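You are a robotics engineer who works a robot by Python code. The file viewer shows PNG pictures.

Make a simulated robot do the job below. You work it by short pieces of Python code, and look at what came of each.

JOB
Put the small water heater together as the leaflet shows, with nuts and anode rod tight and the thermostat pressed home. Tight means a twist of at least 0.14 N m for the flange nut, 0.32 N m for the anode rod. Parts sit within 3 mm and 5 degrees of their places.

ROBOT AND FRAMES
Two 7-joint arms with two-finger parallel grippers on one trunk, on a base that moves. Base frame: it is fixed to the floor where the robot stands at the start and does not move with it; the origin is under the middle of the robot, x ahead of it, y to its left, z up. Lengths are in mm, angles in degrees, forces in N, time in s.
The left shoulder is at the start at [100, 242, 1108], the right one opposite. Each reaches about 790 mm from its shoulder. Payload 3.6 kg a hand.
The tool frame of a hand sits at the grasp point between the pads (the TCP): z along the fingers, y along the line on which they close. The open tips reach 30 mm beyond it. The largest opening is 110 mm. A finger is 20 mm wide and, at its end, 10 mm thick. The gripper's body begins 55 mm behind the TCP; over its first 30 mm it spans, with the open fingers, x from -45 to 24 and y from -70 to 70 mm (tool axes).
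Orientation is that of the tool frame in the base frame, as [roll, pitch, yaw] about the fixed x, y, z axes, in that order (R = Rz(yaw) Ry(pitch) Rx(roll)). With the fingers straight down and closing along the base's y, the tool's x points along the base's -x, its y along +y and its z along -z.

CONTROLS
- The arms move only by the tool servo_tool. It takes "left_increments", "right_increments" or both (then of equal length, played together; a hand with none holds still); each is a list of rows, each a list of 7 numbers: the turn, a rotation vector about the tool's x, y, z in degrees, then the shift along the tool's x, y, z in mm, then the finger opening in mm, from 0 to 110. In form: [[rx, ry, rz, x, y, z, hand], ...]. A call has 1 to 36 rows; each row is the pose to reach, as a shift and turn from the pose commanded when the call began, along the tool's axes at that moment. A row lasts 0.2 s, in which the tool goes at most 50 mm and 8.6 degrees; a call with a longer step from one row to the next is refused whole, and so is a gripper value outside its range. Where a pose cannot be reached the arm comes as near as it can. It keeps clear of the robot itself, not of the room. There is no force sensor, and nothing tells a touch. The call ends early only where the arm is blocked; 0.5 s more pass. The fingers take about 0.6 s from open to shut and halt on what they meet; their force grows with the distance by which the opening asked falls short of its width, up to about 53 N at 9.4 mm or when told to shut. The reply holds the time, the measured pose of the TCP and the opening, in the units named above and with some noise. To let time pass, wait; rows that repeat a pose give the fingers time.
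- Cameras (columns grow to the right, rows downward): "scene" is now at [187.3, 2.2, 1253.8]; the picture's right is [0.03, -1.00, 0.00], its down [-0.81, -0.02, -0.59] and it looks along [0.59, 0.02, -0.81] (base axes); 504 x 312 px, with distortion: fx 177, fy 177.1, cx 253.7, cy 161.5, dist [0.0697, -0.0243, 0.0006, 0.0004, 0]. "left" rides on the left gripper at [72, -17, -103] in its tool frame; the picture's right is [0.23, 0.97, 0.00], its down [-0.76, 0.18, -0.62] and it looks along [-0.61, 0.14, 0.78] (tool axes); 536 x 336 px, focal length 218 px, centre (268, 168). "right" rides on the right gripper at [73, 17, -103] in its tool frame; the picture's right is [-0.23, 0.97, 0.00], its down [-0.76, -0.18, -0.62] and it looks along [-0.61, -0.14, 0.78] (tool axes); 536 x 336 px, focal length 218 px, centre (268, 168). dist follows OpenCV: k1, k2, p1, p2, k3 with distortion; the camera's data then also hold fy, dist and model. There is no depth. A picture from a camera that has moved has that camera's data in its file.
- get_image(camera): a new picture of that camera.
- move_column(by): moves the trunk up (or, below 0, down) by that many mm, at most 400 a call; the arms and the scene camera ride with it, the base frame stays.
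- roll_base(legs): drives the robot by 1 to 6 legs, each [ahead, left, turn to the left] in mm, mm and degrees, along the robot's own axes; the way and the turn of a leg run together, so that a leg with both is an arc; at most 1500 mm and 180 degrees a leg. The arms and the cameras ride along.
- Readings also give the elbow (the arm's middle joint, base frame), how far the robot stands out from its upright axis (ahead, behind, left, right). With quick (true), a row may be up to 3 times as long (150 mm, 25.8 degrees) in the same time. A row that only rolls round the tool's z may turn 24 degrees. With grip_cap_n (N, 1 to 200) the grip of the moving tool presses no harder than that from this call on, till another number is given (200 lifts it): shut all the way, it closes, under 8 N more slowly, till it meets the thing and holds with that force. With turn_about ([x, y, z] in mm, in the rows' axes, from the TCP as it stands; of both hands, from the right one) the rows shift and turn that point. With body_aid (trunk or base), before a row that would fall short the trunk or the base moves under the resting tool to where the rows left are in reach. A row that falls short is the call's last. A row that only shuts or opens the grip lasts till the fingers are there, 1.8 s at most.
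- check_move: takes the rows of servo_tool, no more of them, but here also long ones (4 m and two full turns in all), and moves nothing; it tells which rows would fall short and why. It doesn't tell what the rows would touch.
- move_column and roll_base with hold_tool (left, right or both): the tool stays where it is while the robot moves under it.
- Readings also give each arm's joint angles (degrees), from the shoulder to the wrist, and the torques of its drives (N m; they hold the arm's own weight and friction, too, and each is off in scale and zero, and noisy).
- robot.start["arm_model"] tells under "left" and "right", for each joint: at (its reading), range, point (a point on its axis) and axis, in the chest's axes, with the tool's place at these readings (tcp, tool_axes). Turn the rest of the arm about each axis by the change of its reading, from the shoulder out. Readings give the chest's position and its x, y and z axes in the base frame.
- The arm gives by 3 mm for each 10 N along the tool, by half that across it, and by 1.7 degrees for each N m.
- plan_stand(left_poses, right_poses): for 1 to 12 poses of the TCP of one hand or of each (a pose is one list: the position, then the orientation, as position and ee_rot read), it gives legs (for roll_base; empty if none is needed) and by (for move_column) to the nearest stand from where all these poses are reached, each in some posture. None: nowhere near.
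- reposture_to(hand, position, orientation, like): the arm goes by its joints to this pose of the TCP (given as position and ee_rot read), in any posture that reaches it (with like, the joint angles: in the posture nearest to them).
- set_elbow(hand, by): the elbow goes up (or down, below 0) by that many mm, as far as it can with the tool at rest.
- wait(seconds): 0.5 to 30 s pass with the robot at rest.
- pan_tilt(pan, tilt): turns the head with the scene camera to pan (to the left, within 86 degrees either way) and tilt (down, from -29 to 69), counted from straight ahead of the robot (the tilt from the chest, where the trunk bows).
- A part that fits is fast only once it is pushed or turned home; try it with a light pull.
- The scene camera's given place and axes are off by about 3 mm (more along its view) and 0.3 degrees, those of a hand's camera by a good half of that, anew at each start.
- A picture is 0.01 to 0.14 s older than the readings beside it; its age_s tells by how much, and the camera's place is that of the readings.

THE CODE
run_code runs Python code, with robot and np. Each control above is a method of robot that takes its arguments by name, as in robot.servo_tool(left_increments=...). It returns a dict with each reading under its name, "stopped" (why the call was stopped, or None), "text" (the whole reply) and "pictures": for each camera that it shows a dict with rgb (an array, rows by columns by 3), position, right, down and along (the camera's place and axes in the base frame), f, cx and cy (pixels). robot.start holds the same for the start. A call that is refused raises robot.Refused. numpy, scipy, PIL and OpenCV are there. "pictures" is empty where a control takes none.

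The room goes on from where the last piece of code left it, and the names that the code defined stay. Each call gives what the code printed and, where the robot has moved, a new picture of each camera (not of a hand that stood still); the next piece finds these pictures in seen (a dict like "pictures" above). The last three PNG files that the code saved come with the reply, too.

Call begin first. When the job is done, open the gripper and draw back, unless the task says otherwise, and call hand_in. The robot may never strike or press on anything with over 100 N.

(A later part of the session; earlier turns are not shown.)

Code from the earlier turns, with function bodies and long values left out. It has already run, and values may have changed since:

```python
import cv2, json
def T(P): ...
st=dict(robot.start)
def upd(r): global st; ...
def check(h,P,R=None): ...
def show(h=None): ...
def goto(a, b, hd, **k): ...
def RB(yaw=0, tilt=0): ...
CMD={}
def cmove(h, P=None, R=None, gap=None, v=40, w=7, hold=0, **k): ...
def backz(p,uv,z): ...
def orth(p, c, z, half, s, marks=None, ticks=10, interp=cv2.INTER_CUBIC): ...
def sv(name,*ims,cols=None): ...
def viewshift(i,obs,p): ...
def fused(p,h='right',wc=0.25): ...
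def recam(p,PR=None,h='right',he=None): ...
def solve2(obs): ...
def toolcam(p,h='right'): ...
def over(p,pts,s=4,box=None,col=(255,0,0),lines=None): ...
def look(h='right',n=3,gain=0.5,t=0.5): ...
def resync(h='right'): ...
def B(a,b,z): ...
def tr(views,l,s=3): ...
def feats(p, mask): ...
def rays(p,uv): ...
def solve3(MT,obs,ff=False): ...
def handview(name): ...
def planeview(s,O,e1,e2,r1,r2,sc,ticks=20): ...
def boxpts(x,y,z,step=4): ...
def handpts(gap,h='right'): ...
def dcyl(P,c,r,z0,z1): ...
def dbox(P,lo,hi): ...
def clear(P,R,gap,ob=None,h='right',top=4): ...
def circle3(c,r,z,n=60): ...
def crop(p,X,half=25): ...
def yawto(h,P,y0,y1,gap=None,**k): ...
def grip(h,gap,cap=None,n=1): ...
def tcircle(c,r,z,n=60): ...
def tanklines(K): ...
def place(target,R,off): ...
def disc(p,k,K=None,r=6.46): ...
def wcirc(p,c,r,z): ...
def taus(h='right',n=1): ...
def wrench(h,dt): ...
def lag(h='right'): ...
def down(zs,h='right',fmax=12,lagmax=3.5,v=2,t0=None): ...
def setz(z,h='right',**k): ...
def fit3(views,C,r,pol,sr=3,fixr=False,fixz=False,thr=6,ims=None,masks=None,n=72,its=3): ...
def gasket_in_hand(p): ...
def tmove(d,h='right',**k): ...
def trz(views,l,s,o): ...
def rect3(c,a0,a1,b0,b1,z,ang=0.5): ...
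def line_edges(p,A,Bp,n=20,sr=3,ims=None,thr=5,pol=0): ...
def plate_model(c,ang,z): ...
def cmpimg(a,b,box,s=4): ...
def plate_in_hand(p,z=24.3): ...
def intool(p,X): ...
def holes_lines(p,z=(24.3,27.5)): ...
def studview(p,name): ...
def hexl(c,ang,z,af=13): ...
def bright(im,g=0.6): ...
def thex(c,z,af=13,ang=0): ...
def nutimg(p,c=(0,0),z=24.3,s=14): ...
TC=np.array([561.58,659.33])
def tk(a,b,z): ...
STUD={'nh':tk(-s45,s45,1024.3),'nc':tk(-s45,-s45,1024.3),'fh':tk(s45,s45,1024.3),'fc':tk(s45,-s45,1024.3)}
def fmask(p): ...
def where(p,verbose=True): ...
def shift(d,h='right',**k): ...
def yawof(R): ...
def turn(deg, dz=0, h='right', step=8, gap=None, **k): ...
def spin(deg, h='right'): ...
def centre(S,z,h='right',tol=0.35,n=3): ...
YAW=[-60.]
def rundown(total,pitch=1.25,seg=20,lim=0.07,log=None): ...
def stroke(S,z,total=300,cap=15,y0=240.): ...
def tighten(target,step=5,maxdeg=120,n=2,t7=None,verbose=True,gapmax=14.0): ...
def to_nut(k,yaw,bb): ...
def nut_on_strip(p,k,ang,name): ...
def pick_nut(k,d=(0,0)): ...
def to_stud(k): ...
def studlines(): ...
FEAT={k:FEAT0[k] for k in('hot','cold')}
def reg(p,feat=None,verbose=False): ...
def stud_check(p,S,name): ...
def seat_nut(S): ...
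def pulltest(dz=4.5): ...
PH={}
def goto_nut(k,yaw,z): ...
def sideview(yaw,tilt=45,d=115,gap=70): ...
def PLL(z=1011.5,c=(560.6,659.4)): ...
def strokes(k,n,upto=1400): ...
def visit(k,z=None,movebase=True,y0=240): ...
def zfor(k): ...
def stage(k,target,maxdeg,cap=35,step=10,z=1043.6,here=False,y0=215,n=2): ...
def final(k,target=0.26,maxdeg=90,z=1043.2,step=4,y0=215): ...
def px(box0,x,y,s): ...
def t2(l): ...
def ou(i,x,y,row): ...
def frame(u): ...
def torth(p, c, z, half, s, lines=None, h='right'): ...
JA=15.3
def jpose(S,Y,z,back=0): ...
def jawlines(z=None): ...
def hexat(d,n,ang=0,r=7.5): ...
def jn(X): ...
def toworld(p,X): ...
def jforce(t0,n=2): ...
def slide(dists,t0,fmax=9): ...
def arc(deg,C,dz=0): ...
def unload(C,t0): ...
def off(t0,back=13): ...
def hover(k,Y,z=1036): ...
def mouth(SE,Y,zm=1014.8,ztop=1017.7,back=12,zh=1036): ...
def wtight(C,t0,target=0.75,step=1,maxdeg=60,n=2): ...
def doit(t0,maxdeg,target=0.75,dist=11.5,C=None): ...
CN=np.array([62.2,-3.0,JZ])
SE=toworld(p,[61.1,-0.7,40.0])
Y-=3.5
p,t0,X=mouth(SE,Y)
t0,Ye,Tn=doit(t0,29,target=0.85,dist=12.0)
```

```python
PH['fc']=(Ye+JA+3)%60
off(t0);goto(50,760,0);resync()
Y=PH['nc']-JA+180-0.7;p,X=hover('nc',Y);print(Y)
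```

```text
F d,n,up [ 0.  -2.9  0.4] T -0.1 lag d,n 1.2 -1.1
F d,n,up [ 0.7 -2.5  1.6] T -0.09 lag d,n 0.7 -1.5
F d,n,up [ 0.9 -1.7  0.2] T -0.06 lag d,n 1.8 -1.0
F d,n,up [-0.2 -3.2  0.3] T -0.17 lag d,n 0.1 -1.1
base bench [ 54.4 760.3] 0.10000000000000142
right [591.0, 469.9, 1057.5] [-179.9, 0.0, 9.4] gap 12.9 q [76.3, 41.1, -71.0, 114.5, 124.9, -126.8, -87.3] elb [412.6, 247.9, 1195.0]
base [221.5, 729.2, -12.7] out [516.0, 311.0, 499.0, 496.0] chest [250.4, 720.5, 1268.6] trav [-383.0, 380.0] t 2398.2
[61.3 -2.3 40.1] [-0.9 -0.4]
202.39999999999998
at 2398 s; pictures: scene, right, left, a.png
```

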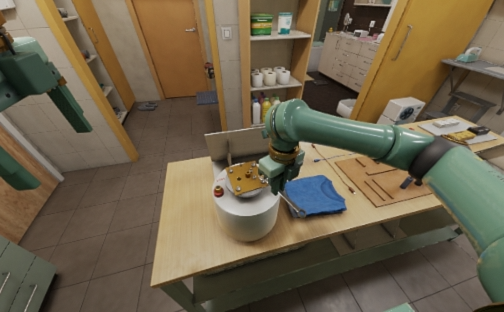

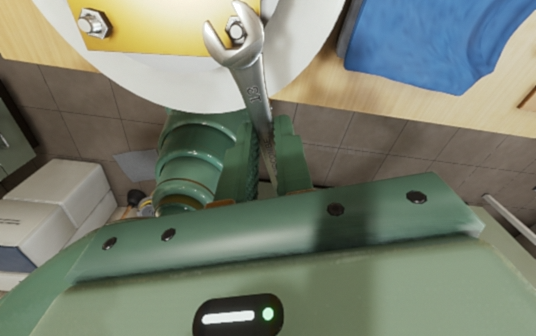

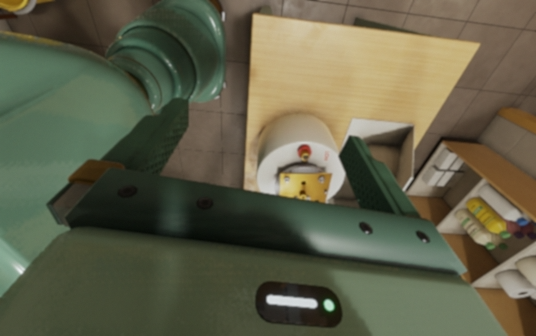

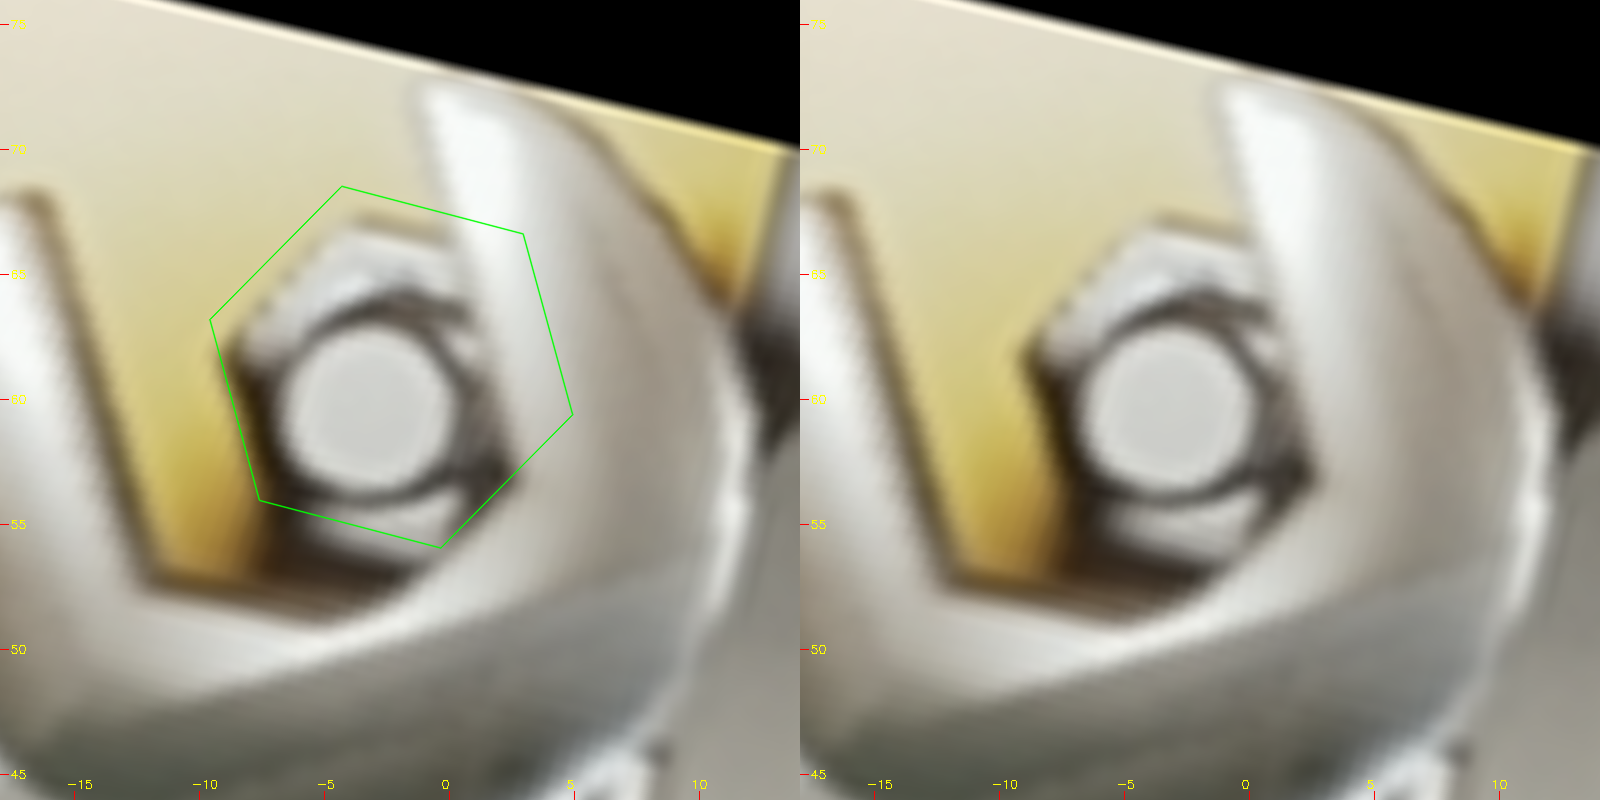

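```python
SE=toworld(p,[60.1,-1.3,40.1]);print(SE)
p,t0,X=mouth(SE,Y,back=12.5)
```

```text
[ 526.9  613.3 1017.7]
[74.1 -5.6 19.3] [12.2 -0.1] (array([0.1, 0.1, 0.6]), np.float64(0.004987219715161025)) [ 0.  -0.2  0.9]
at 2404 s; pictures: scene, right, a.png
```

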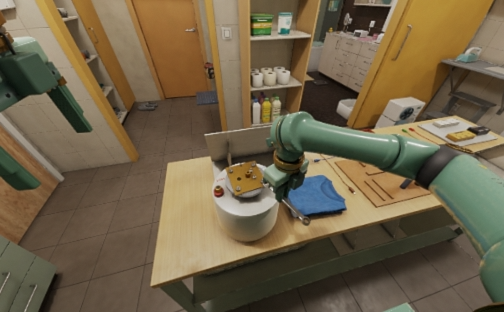

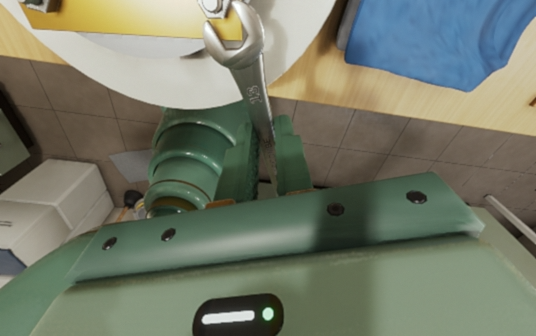

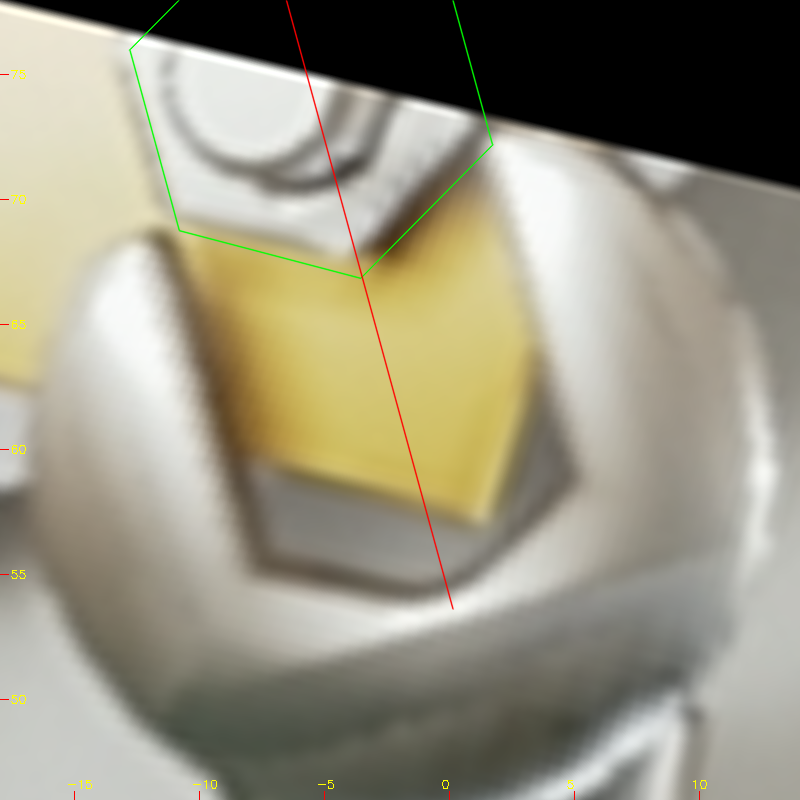

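```python
t0,Ye,Tn=doit(t0,32,target=0.9,dist=12.6);print(Ye)
```

```text
F d,n,up [-1.2 -0.2  0.5] T -0.0 lag d,n 0.1 -0.7
F d,n,up [-0.6 -0.1 -0.6] T 0.07 lag d,n -1.5 -0.3
F d,n,up [-0.5 -0.6  1. ] T 0.04 lag d,n -1.6 0.2
F d,n,up [-0.8 -1.  -0.3] T 0.0 lag d,n -0.4 -0.0
F d,n,up [-1.6 -0.6 -0.6] T 0.03 lag d,n -0.1 1.1
F d,n,up [-0.8 -1.2  0.6] T -0.0 lag d,n -0.8 -0.3
turned 32 [-0.01, 0.04, 0.33, 0.37, 0.63, 0.6, 0.63, 0.62, 0.6, 0.76, 0.67, 0.74, 0.56, 0.72, 0.58, 0.73, 0.7, 0.63, 0.76, 0.7, 0.74, 0.62, 0.79, 0.81, 0.64, 0.77, 0.74, 0.84, 0.87, 0.84, 0.88, 0.86] F [-6.   6.6 -1.7] t7 0.34
unload [-5.5  6.2 -1.5] 0.78
unload [-3.9  3.3 -0.8] 0.22
unload [-1.8  1.9 -0.6] 0.11
unload [-4.1  1.  -1.3] 0.09
170.39999999999998
at 2473 s; pictures: scene, right, a.png
```

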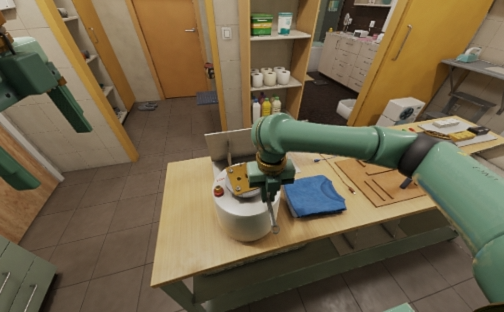

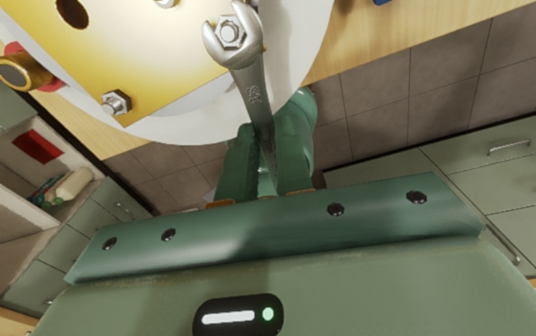

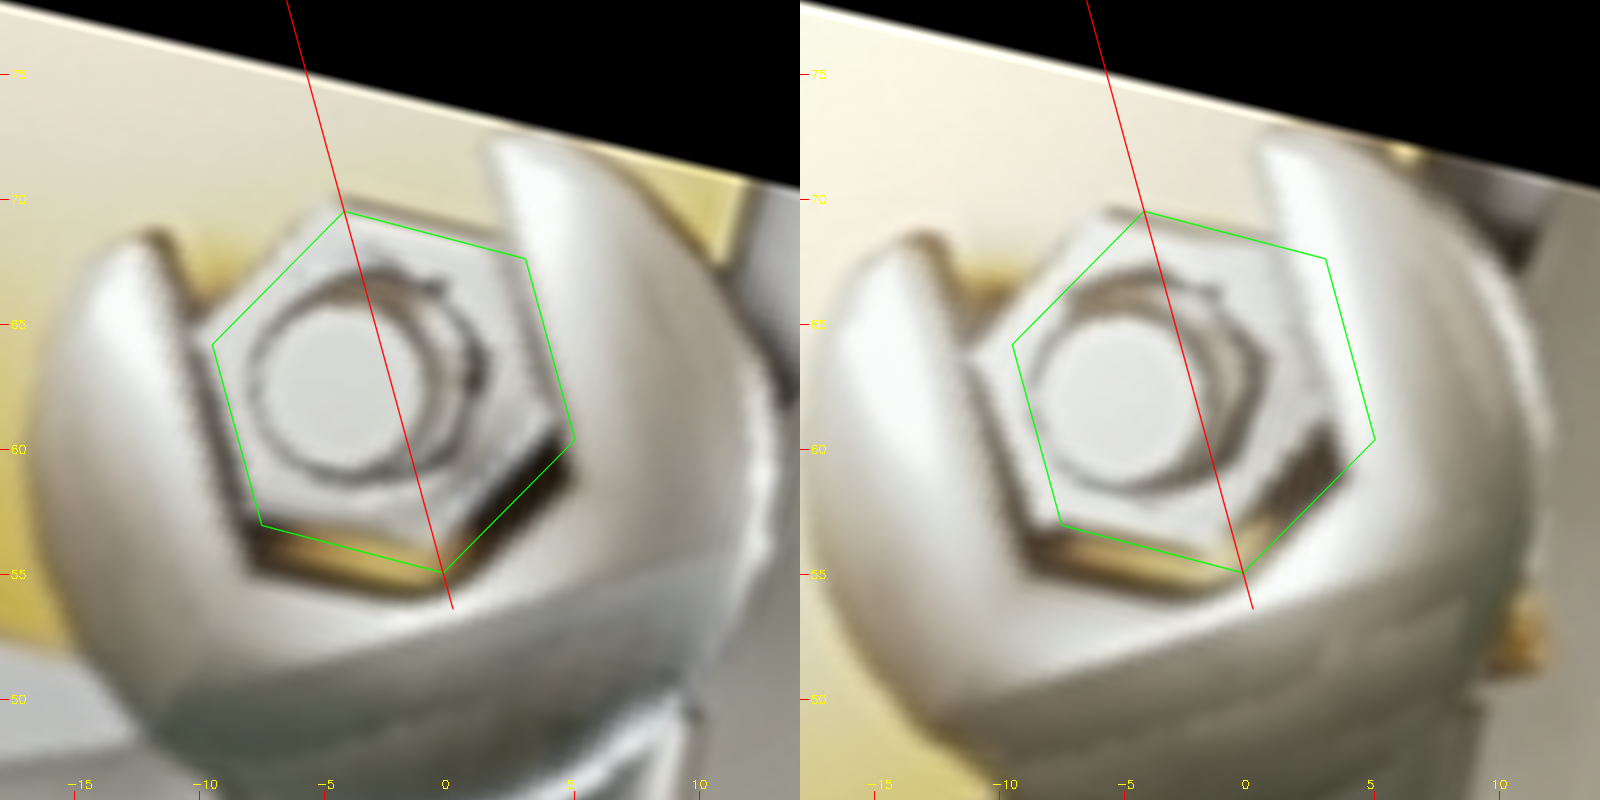

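```python
p=look(gain=0)
sv('a.png',over(p,[],4,(0,0,300,170),lines=PLL()+[circle3(FEAT['hot'][0],6.46,1002.3)]))
```

```text
at 2473 s; pictures: scene, a.png
```

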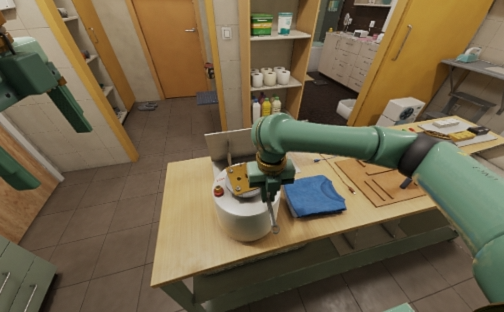

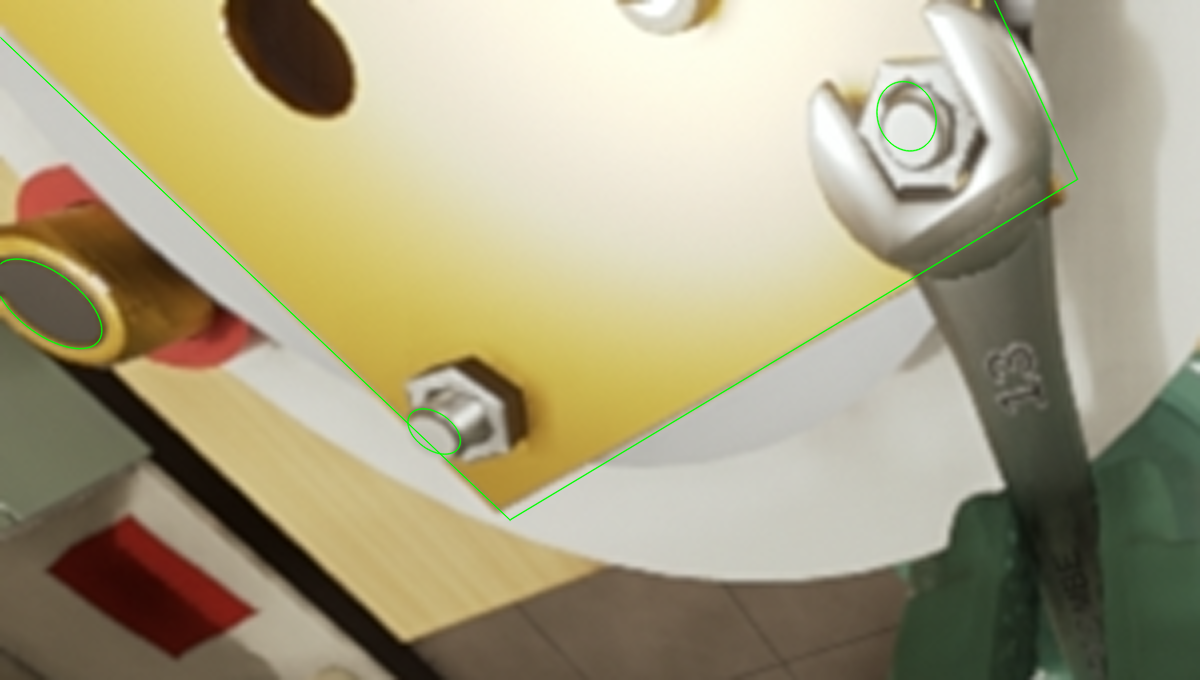

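```python
slide([-0.6],t0)
d,Tn=wtight(CN,t0,1.08,1,24);p=look(gain=0);Ye=YAW[0]
unload(CN,t0);print(Ye,YAW)
sv('a.png',torth(p,(62,-2),19.5,16,25,lines=jawlines()))
```

```text
F d,n,up [-0.2 -0.4 -1.7] T 0.04 lag d,n 0.3 -1.5
turned 9 [0.1, 0.56, 0.85, 0.88, 0.87, 0.85, 0.7, 0.99, 1.23] F [-3.3  7.9 -1.8] t7 0.67
unload [-3.6  8.1 -2. ] 1.21
unload [-1.6  2.7  0.4] 0.44
unload [-2.   1.8 -2. ] 0.14
unload [-1.1  0.9 -0.2] 0.05
164.20270262028274 [np.float64(167.6922150138521)]
at 2492 s; pictures: scene, right, a.png
```

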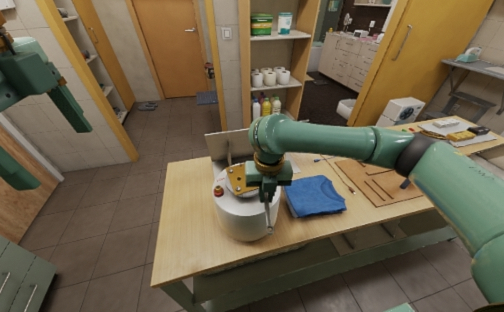

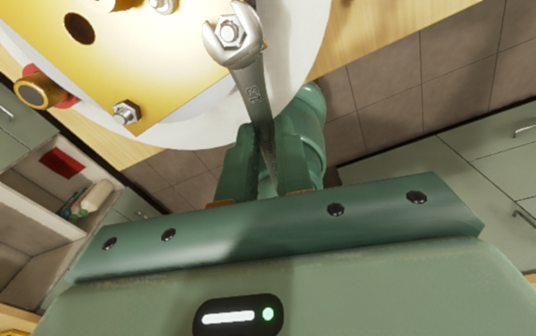

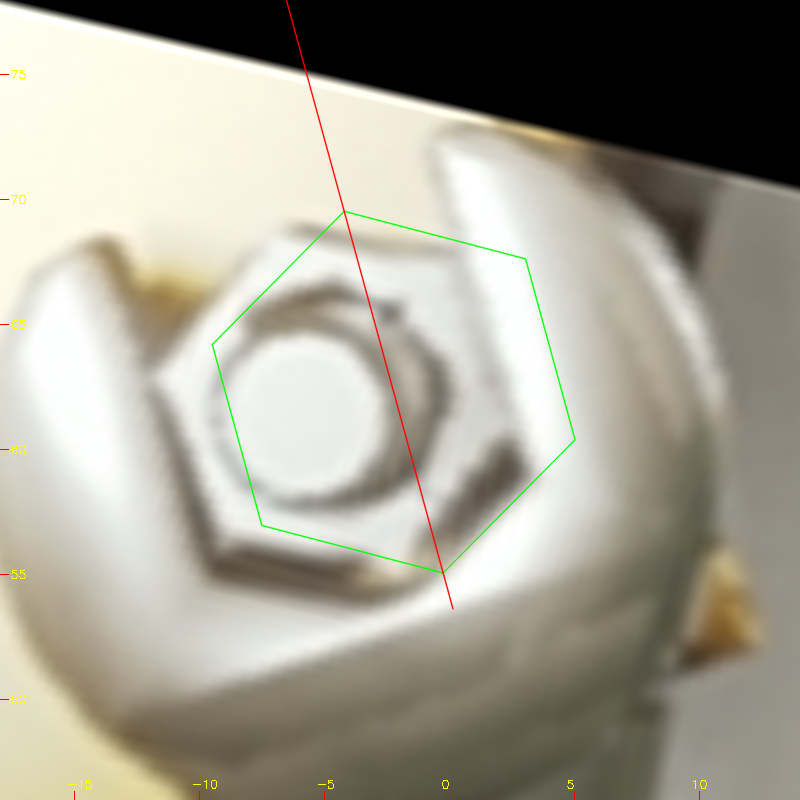

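```python
PH['nc']=6.
off(t0)
cmove('right',B(540,620,1120),RB(150));YAW[0]=150.
print([k for k in st.keys()])
s0=robot.get_image(camera='scene')['pictures']['scene'];print(s0['along'],s0['position'])
r=upd(robot.pan_tilt(pan=80,tilt=55));s1=robot.get_image(camera='scene')['pictures']['scene']
sv('a.png',cv2.resize(s1['rgb'],None,fx=2,fy=2,interpolation=cv2.INTER_CUBIC),orth(s1,(50,1100),0,800,0.39,ticks=200))
```

```text
F d,n,up [ 0.3  0.6 -0.4] T 0.09 lag d,n -1.2 0.3
F d,n,up [ 0.1 -0.3 -1.6] T 0.04 lag d,n 0.2 -0.6
F d,n,up [ 0.5  0.5 -1.4] T 0.08 lag d,n 1.2 -0.6
F d,n,up [-0.7  1.8 -1.4] T 0.11 lag d,n 0.8 -0.3
['stopped', 'text', 'time_s', 'left_position', 'left_ee_rot', 'left_finger_gap', 'left_joint angles', 'left_joint torques', 'left_elbow', 'right_position', 'right_ee_rot', 'right_finger_gap', 'right_joint angles', 'right_joint torques', 'right_elbow', 'trunk travel left (down, up)', 'robot x, y, heading', 'stands out', 'chest position', 'chest axes', 'head pan, tilt', 'pictures', 'arm_model', 'left hand out of reach, approached as far as the arm can', "left joints allow a turn about the tool's z of", 'taken', "right joints allow a turn about the tool's z of", 'right hand out of reach, approached as far as the arm can']
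[ 0.7 -0.3 -0.7] [ 342.5  677.5 1430.4]
at 2503 s; pictures: scene, right, a.png
```

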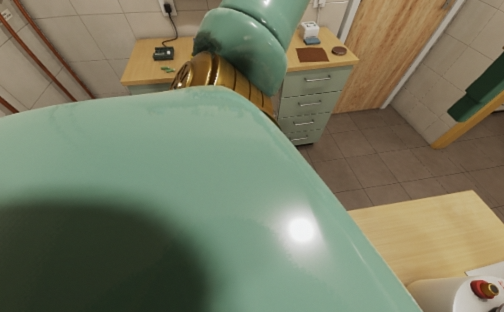

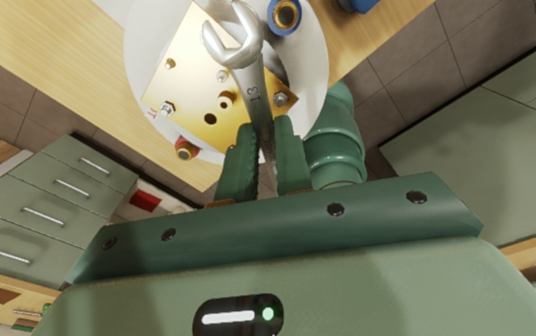

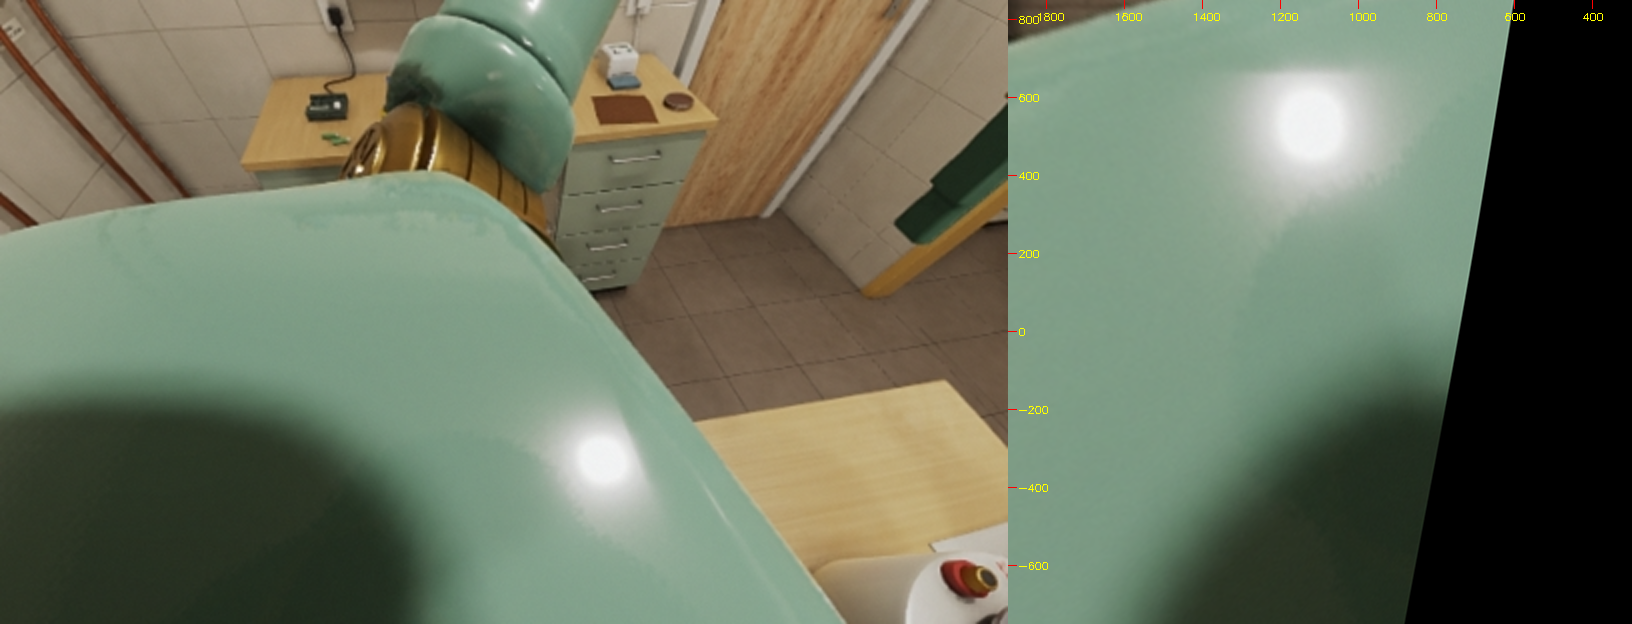

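```python
print(T(np.ravel(backz(s1,np.array([[313.,144.]]),0))),T(np.ravel(backz(s1,np.array([[358.,60.]]),880))))
r=upd(robot.pan_tilt(pan=-8,tilt=45))
ph=look(gain=0)
sv('a.png',orth(ph,(0,1100),0,800,0.6,ticks=200))
```

```text
[ 935.4 1915.2    0. ] [ 940.6 1833.2  880. ]
at 2506 s; pictures: scene, a.png
```

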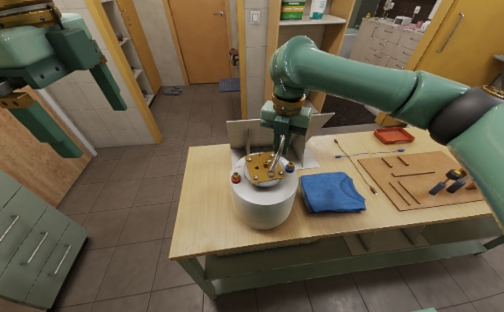

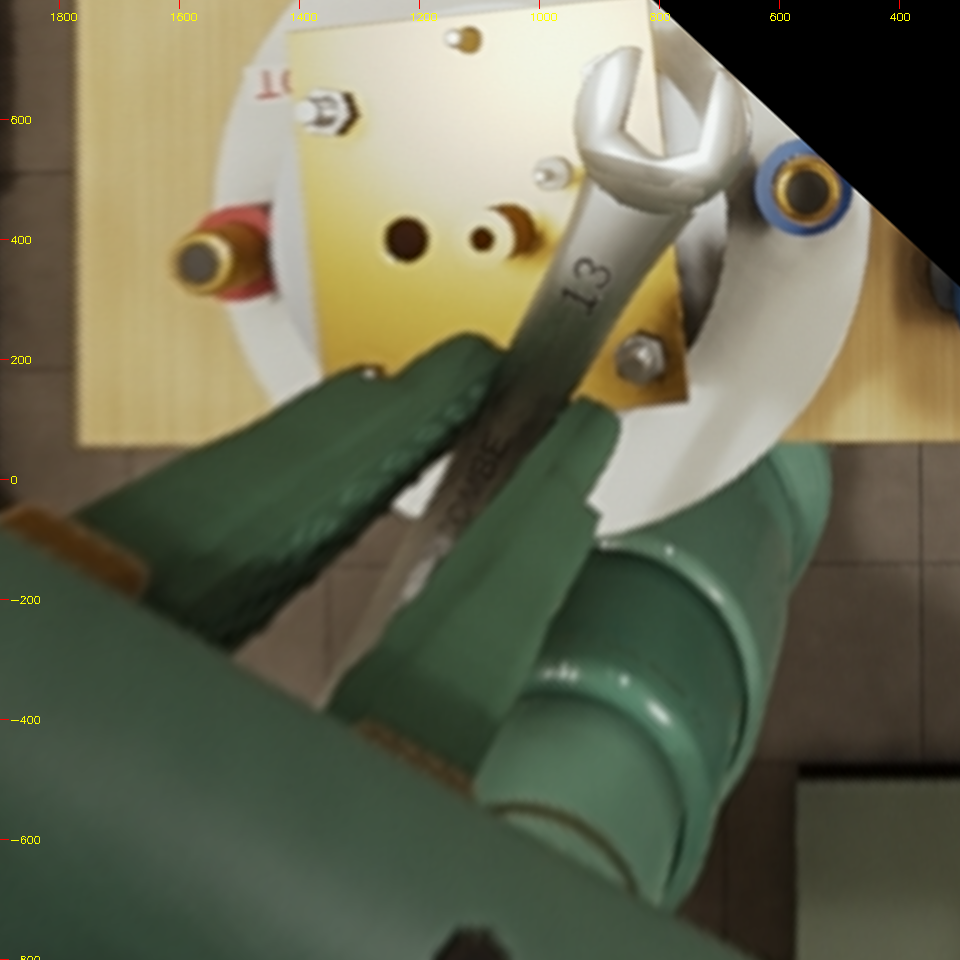

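```python
cmove('right',B(560,660,1150),RB(150));goto(50,920,0);resync()
S=STUD['fc'];Y=PH['fc']-JA-60-0.7;print(Y)
yawto('right',B(570,640,1150),150,0);P,R=jpose(S,Y,1110);yawto('right',P,0,Y);YAW[0]=Y;show('right')
for yy in [Y,Y-45,Y-55]:
    print(yy,check('right',*jpose(S,yy,1015)))
```

```text
base bench [ 49.9 916.4] -0.09999999999999964
-74.5
right [735.0, 414.4, 1132.5] [-179.8, -0.2, 92.7] gap 13.0 q [117.5, 39.4, -121.2, 64.4, 143.8, -100.2, 124.3] elb [446.9, 405.1, 1342.7]
base [251.6, 882.6, -12.9] out [637.0, 312.0, 498.0, 494.0] chest [283.9, 877.5, 1261.7] trav [-382.0, 381.0] t 2517.4
-74.5 every row is in reach
-119.5 every row is in reach
-129.5 every row is in reach
at 2517 s; pictures: scene, right, left
```

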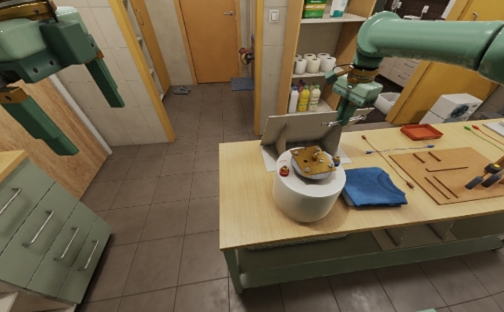

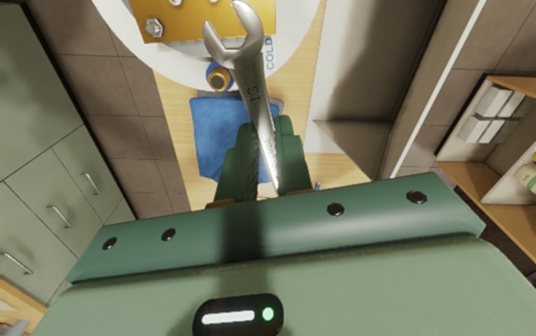

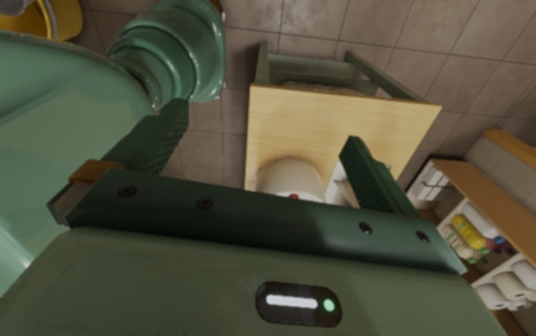

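```python
resync();p,X=hover('fc',Y)
```

```text
right [734.3, 413.6, 1057.5] [179.7, 0.1, 92.5] gap 13.0 q [109.6, 40.6, -120.5, 66.5, 135.4, -89.9, 121.9] elb [449.5, 404.0, 1310.9]
base [251.6, 882.5, -12.9] out [636.0, 312.0, 498.0, 499.0] chest [283.8, 877.5, 1261.7] trav [-382.0, 381.0] t 2521.1
[61.6 -2.4 40. ] [-0.7 -0.3]
at 2521 s; pictures: scene, right, a.png
```

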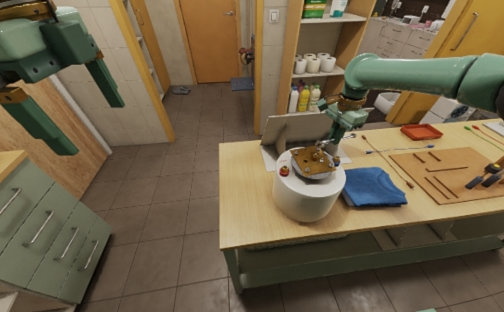

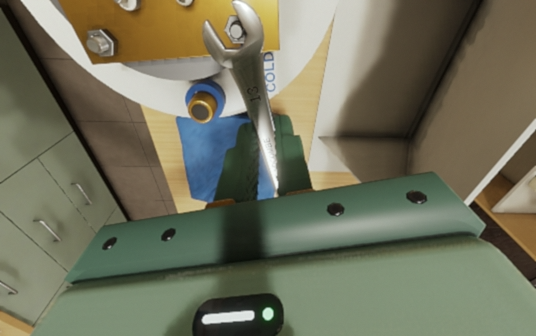

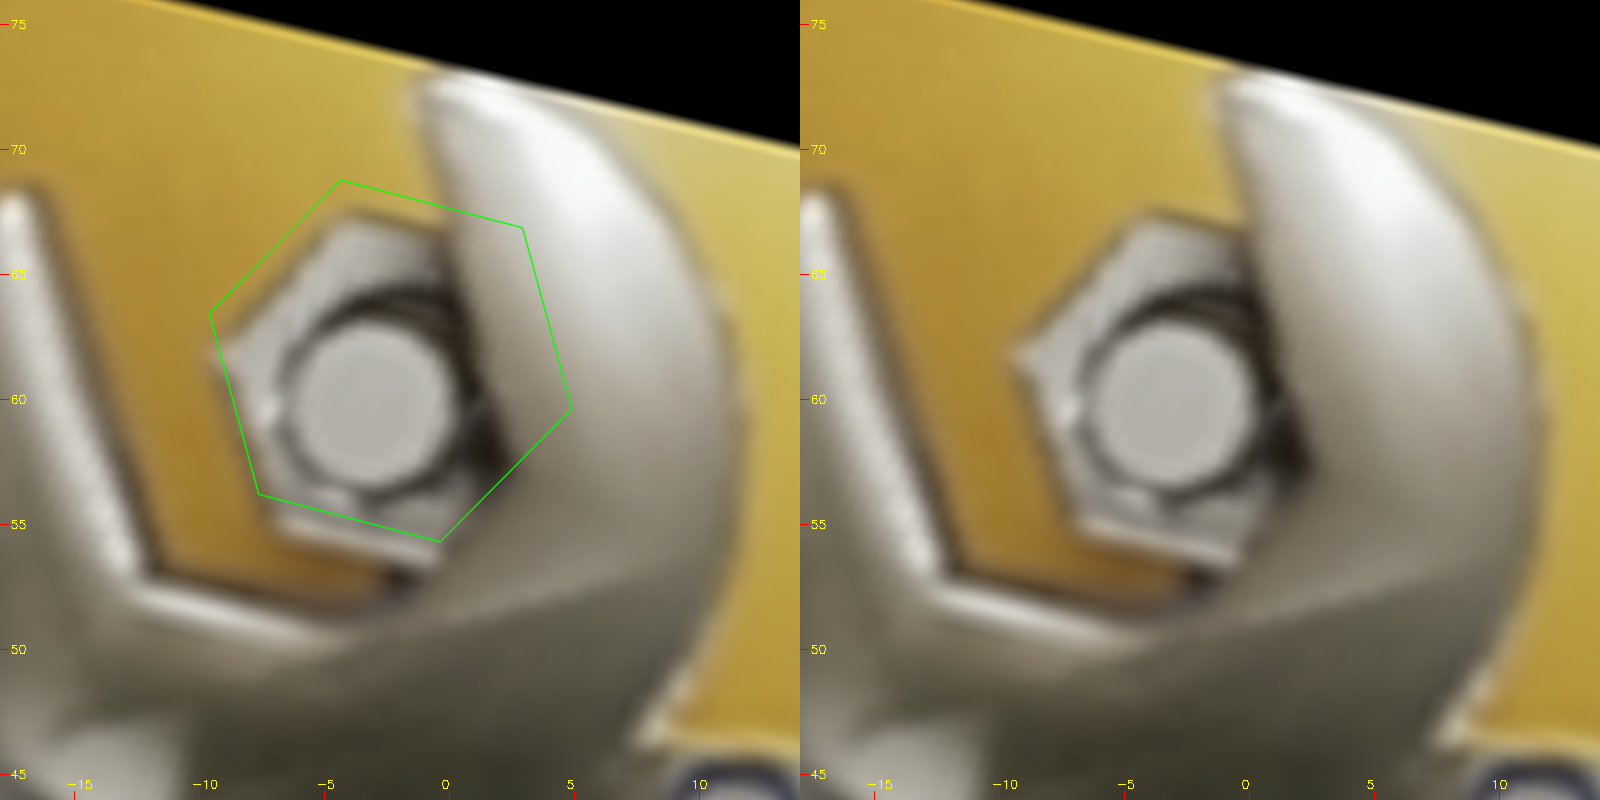

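```python
SE=toworld(p,[60.4,-1.6,40.0]);print(SE);Y+=1
p,t0,X=mouth(SE,Y,back=12.5,zm=1014.5)
```

```text
[ 607.2  624.5 1017.7]
[75.  -6.6 20.6] [13.4 -0.9] (array([-1.9,  0.4,  2.8]), np.float64(0.01589917760339546)) [ 1.  -0.6  0.8]
at 2527 s; pictures: scene, right, a.png
```

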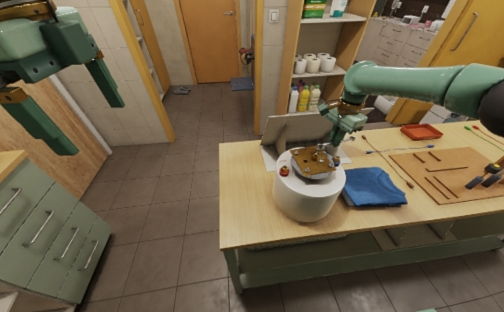

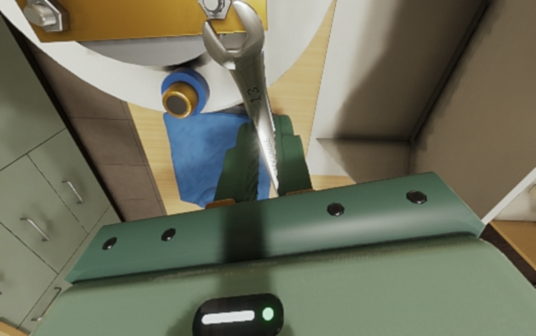

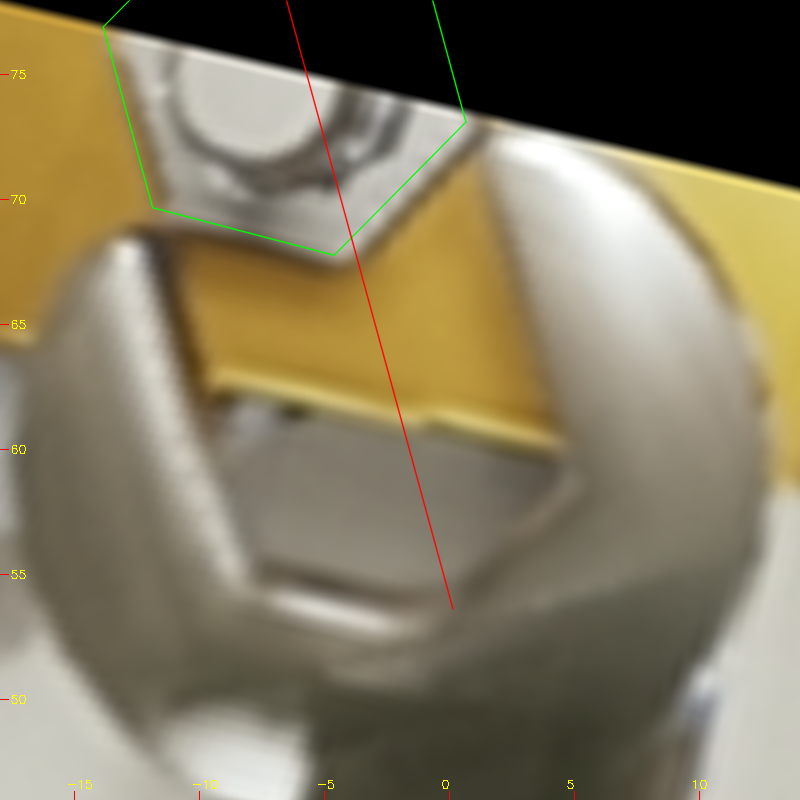

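```python
t0,Ye,Tn=doit(t0,52,target=0.95,dist=12.8);print(Ye);show('right')
```

```text
F d,n,up [ 0.4 -0.7  0.5] T -0.03 lag d,n -1.1 -0.5
F d,n,up [-0.  -1.1  0.4] T -0.02 lag d,n -0.2 -0.6
F d,n,up [-0.5  0.3 -0.1] T 0.12 lag d,n -1.0 -0.1
F d,n,up [-0.1 -0.9  0.2] T 0.03 lag d,n -2.1 -0.7
F d,n,up [-0.1 -0.2  1. ] T 0.02 lag d,n 0.1 -0.5
F d,n,up [0.1 0.3 0.2] T 0.01 lag d,n 0.2 0.0
turned 31 [-0.06, 0.07, -0.04, 0.36, 0.44, 0.53, 0.38, 0.31, 0.5, 0.27, 0.41, 0.31, 0.4, 0.43, 0.41, 0.29, 0.4, 0.44, 0.33, 0.43, 0.45, 0.53, 0.45, 0.35, 0.29, 0.29, 0.41, 0.32, 0.32, 0.73, 1.04] F [-4.1  5.5  1.3] t7 0.7
unload [-4.2  5.3  1.8] 1.02
unload [-3.9  1.9  1. ] 0.43
unload [-3.5 -0.8  2. ] 0.18
unload [-3.2 -3.   2. ] -0.16
-104.5
right [706.8, 416.2, 1036.8] [180.0, 0.4, 66.0] gap 13.1 q [109.7, 44.0, -124.9, 74.7, 131.3, -83.3, 149.6] elb [430.6, 394.8, 1314.5]
base [251.6, 882.5, -12.9] out [608.0, 312.0, 499.0, 516.0] chest [280.4, 877.5, 1272.0] trav [-382.0, 381.0] t 2572.2
at 2572 s; pictures: scene, right, a.png
```

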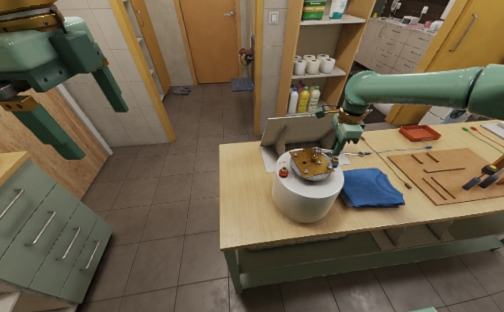

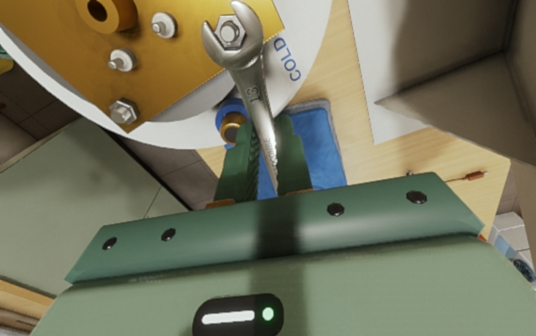

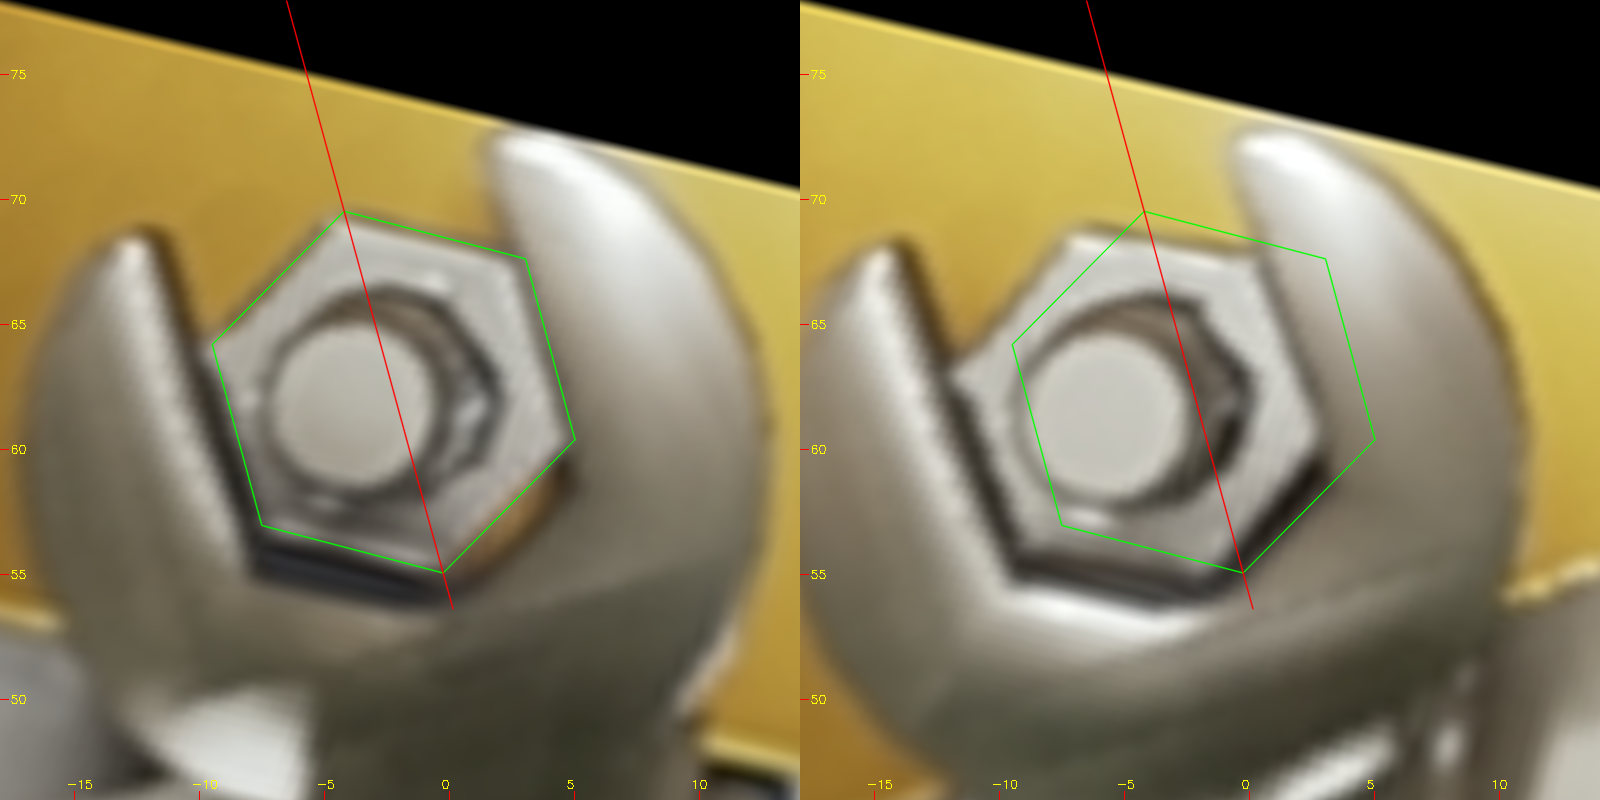

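```python
off(t0)
cmove('right',B(560,640,1130),RB(-60));YAW[0]=-60.;goto(50,780,0);resync()
AH=np.array([557.6,682.8,1011.3]);AV=[]
for y in [-40,50,140,230]:
    R=RB(y);P=B(559.3,668,1085)-R@np.array([25,32,0]);yawto('right',P,YAW[0],y,v=25);YAW[0]=y;look();AV.append(look())
sv('a.png',*[orth(p,(559.3,668),1011.3,32,7) for p in AV],cols=4)
sv('b.png',*[orth(p,(559.3,668),1030,32,7) for p in AV],cols=4)
print(fit3(AV,AH,6.4,1,sr=2.5));print(fit3(AV,[561,653.5,1030],3.36,1,sr=2))
```

```text
F d,n,up [-0.2 -3.3  1.6] T -0.16 lag d,n -0.5 0.2
F d,n,up [-0.8 -2.7  1.6] T -0.1 lag d,n 0.3 0.1
F d,n,up [-1.1 -2.7  2. ] T -0.11 lag d,n 0.0 0.3
F d,n,up [-0.9 -2.8  2.4] T -0.13 lag d,n 1.1 -0.1
base bench [ 50.2 784.2] 0.0
(array([ 560.1,  683.7, 1012.7]), np.float64(6.56), np.float64(0.21), [72, 72, 72, 72])
(array([ 563. ,  654.1, 1030.8]), np.float64(3.47), np.float64(0.21), [72, 72, 72, 72])
at 2599 s; pictures: scene, right, left, a.png, b.png
```

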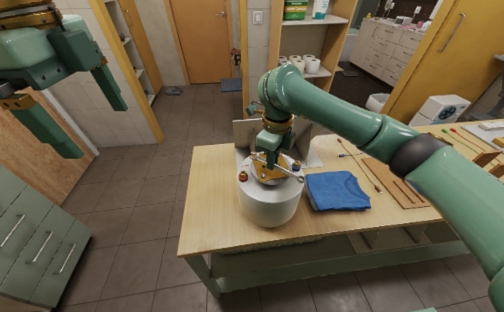

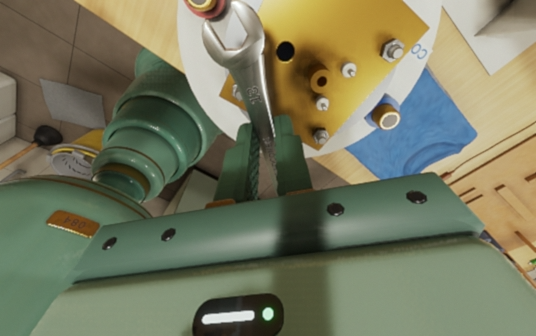

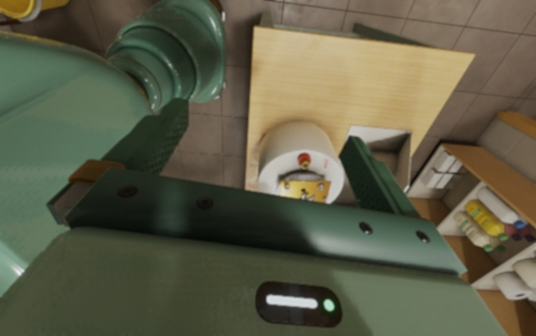

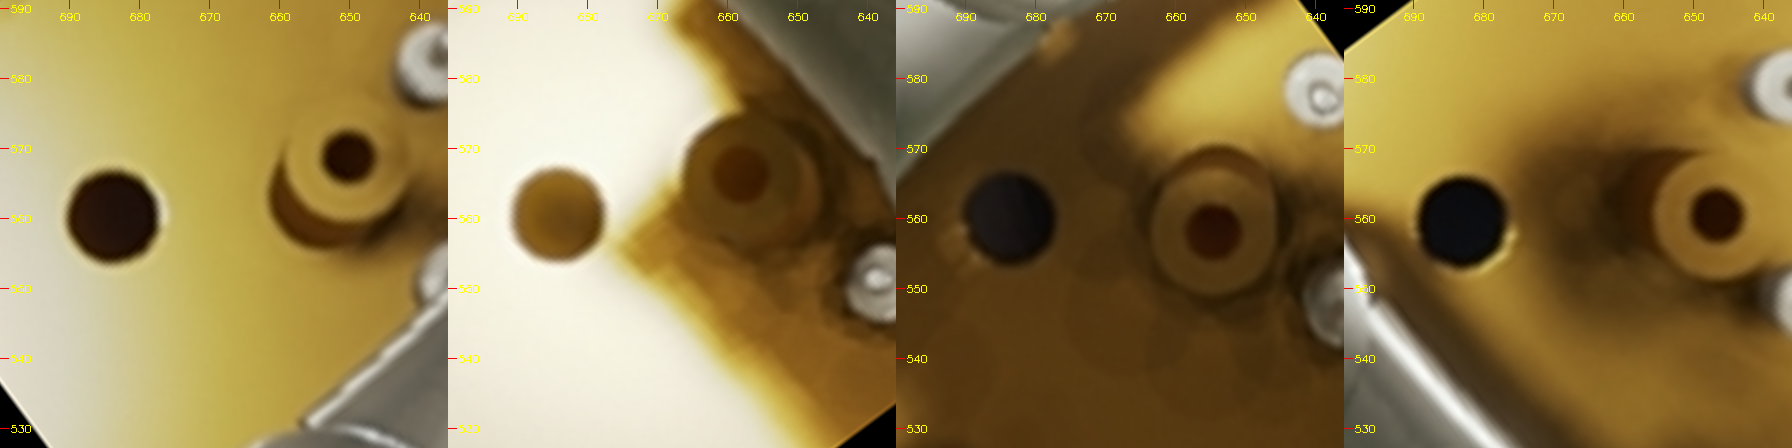

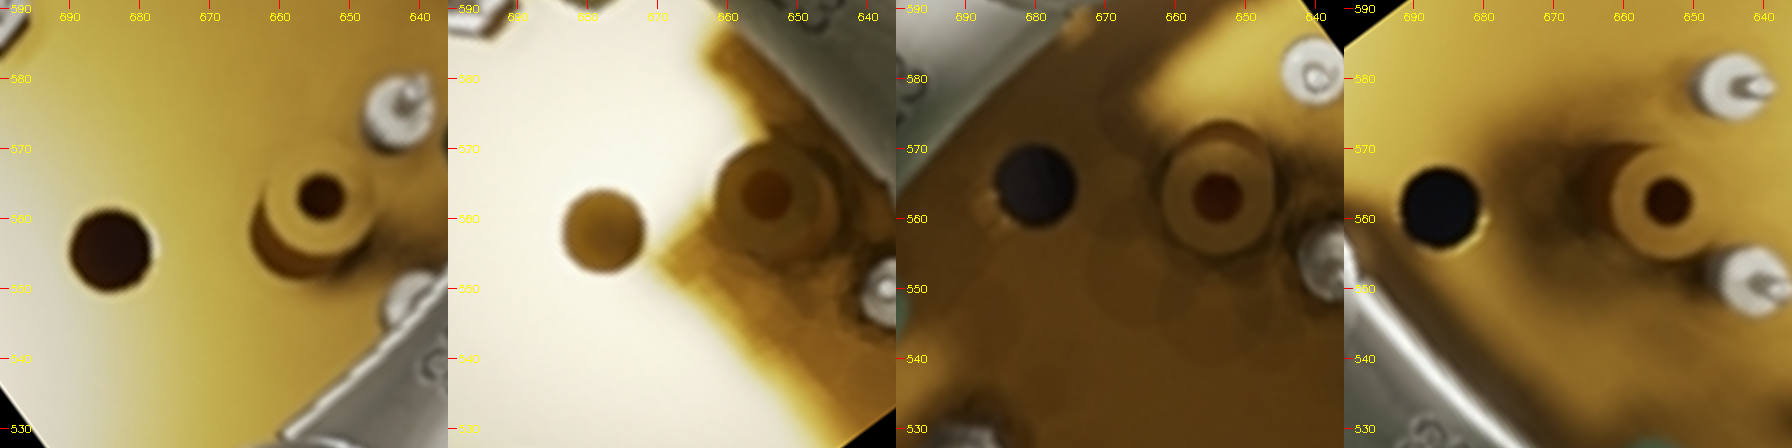

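```python
for p in AV: reg(p,verbose=True)
sv('a.png',*[orth(p,TC,1011.3,70,5.5,marks=[(*STUD[k][:2],7.5) for k in STUD]) for p in AV],cols=2)
```

```text
at 2599 s; pictures: a.png
```

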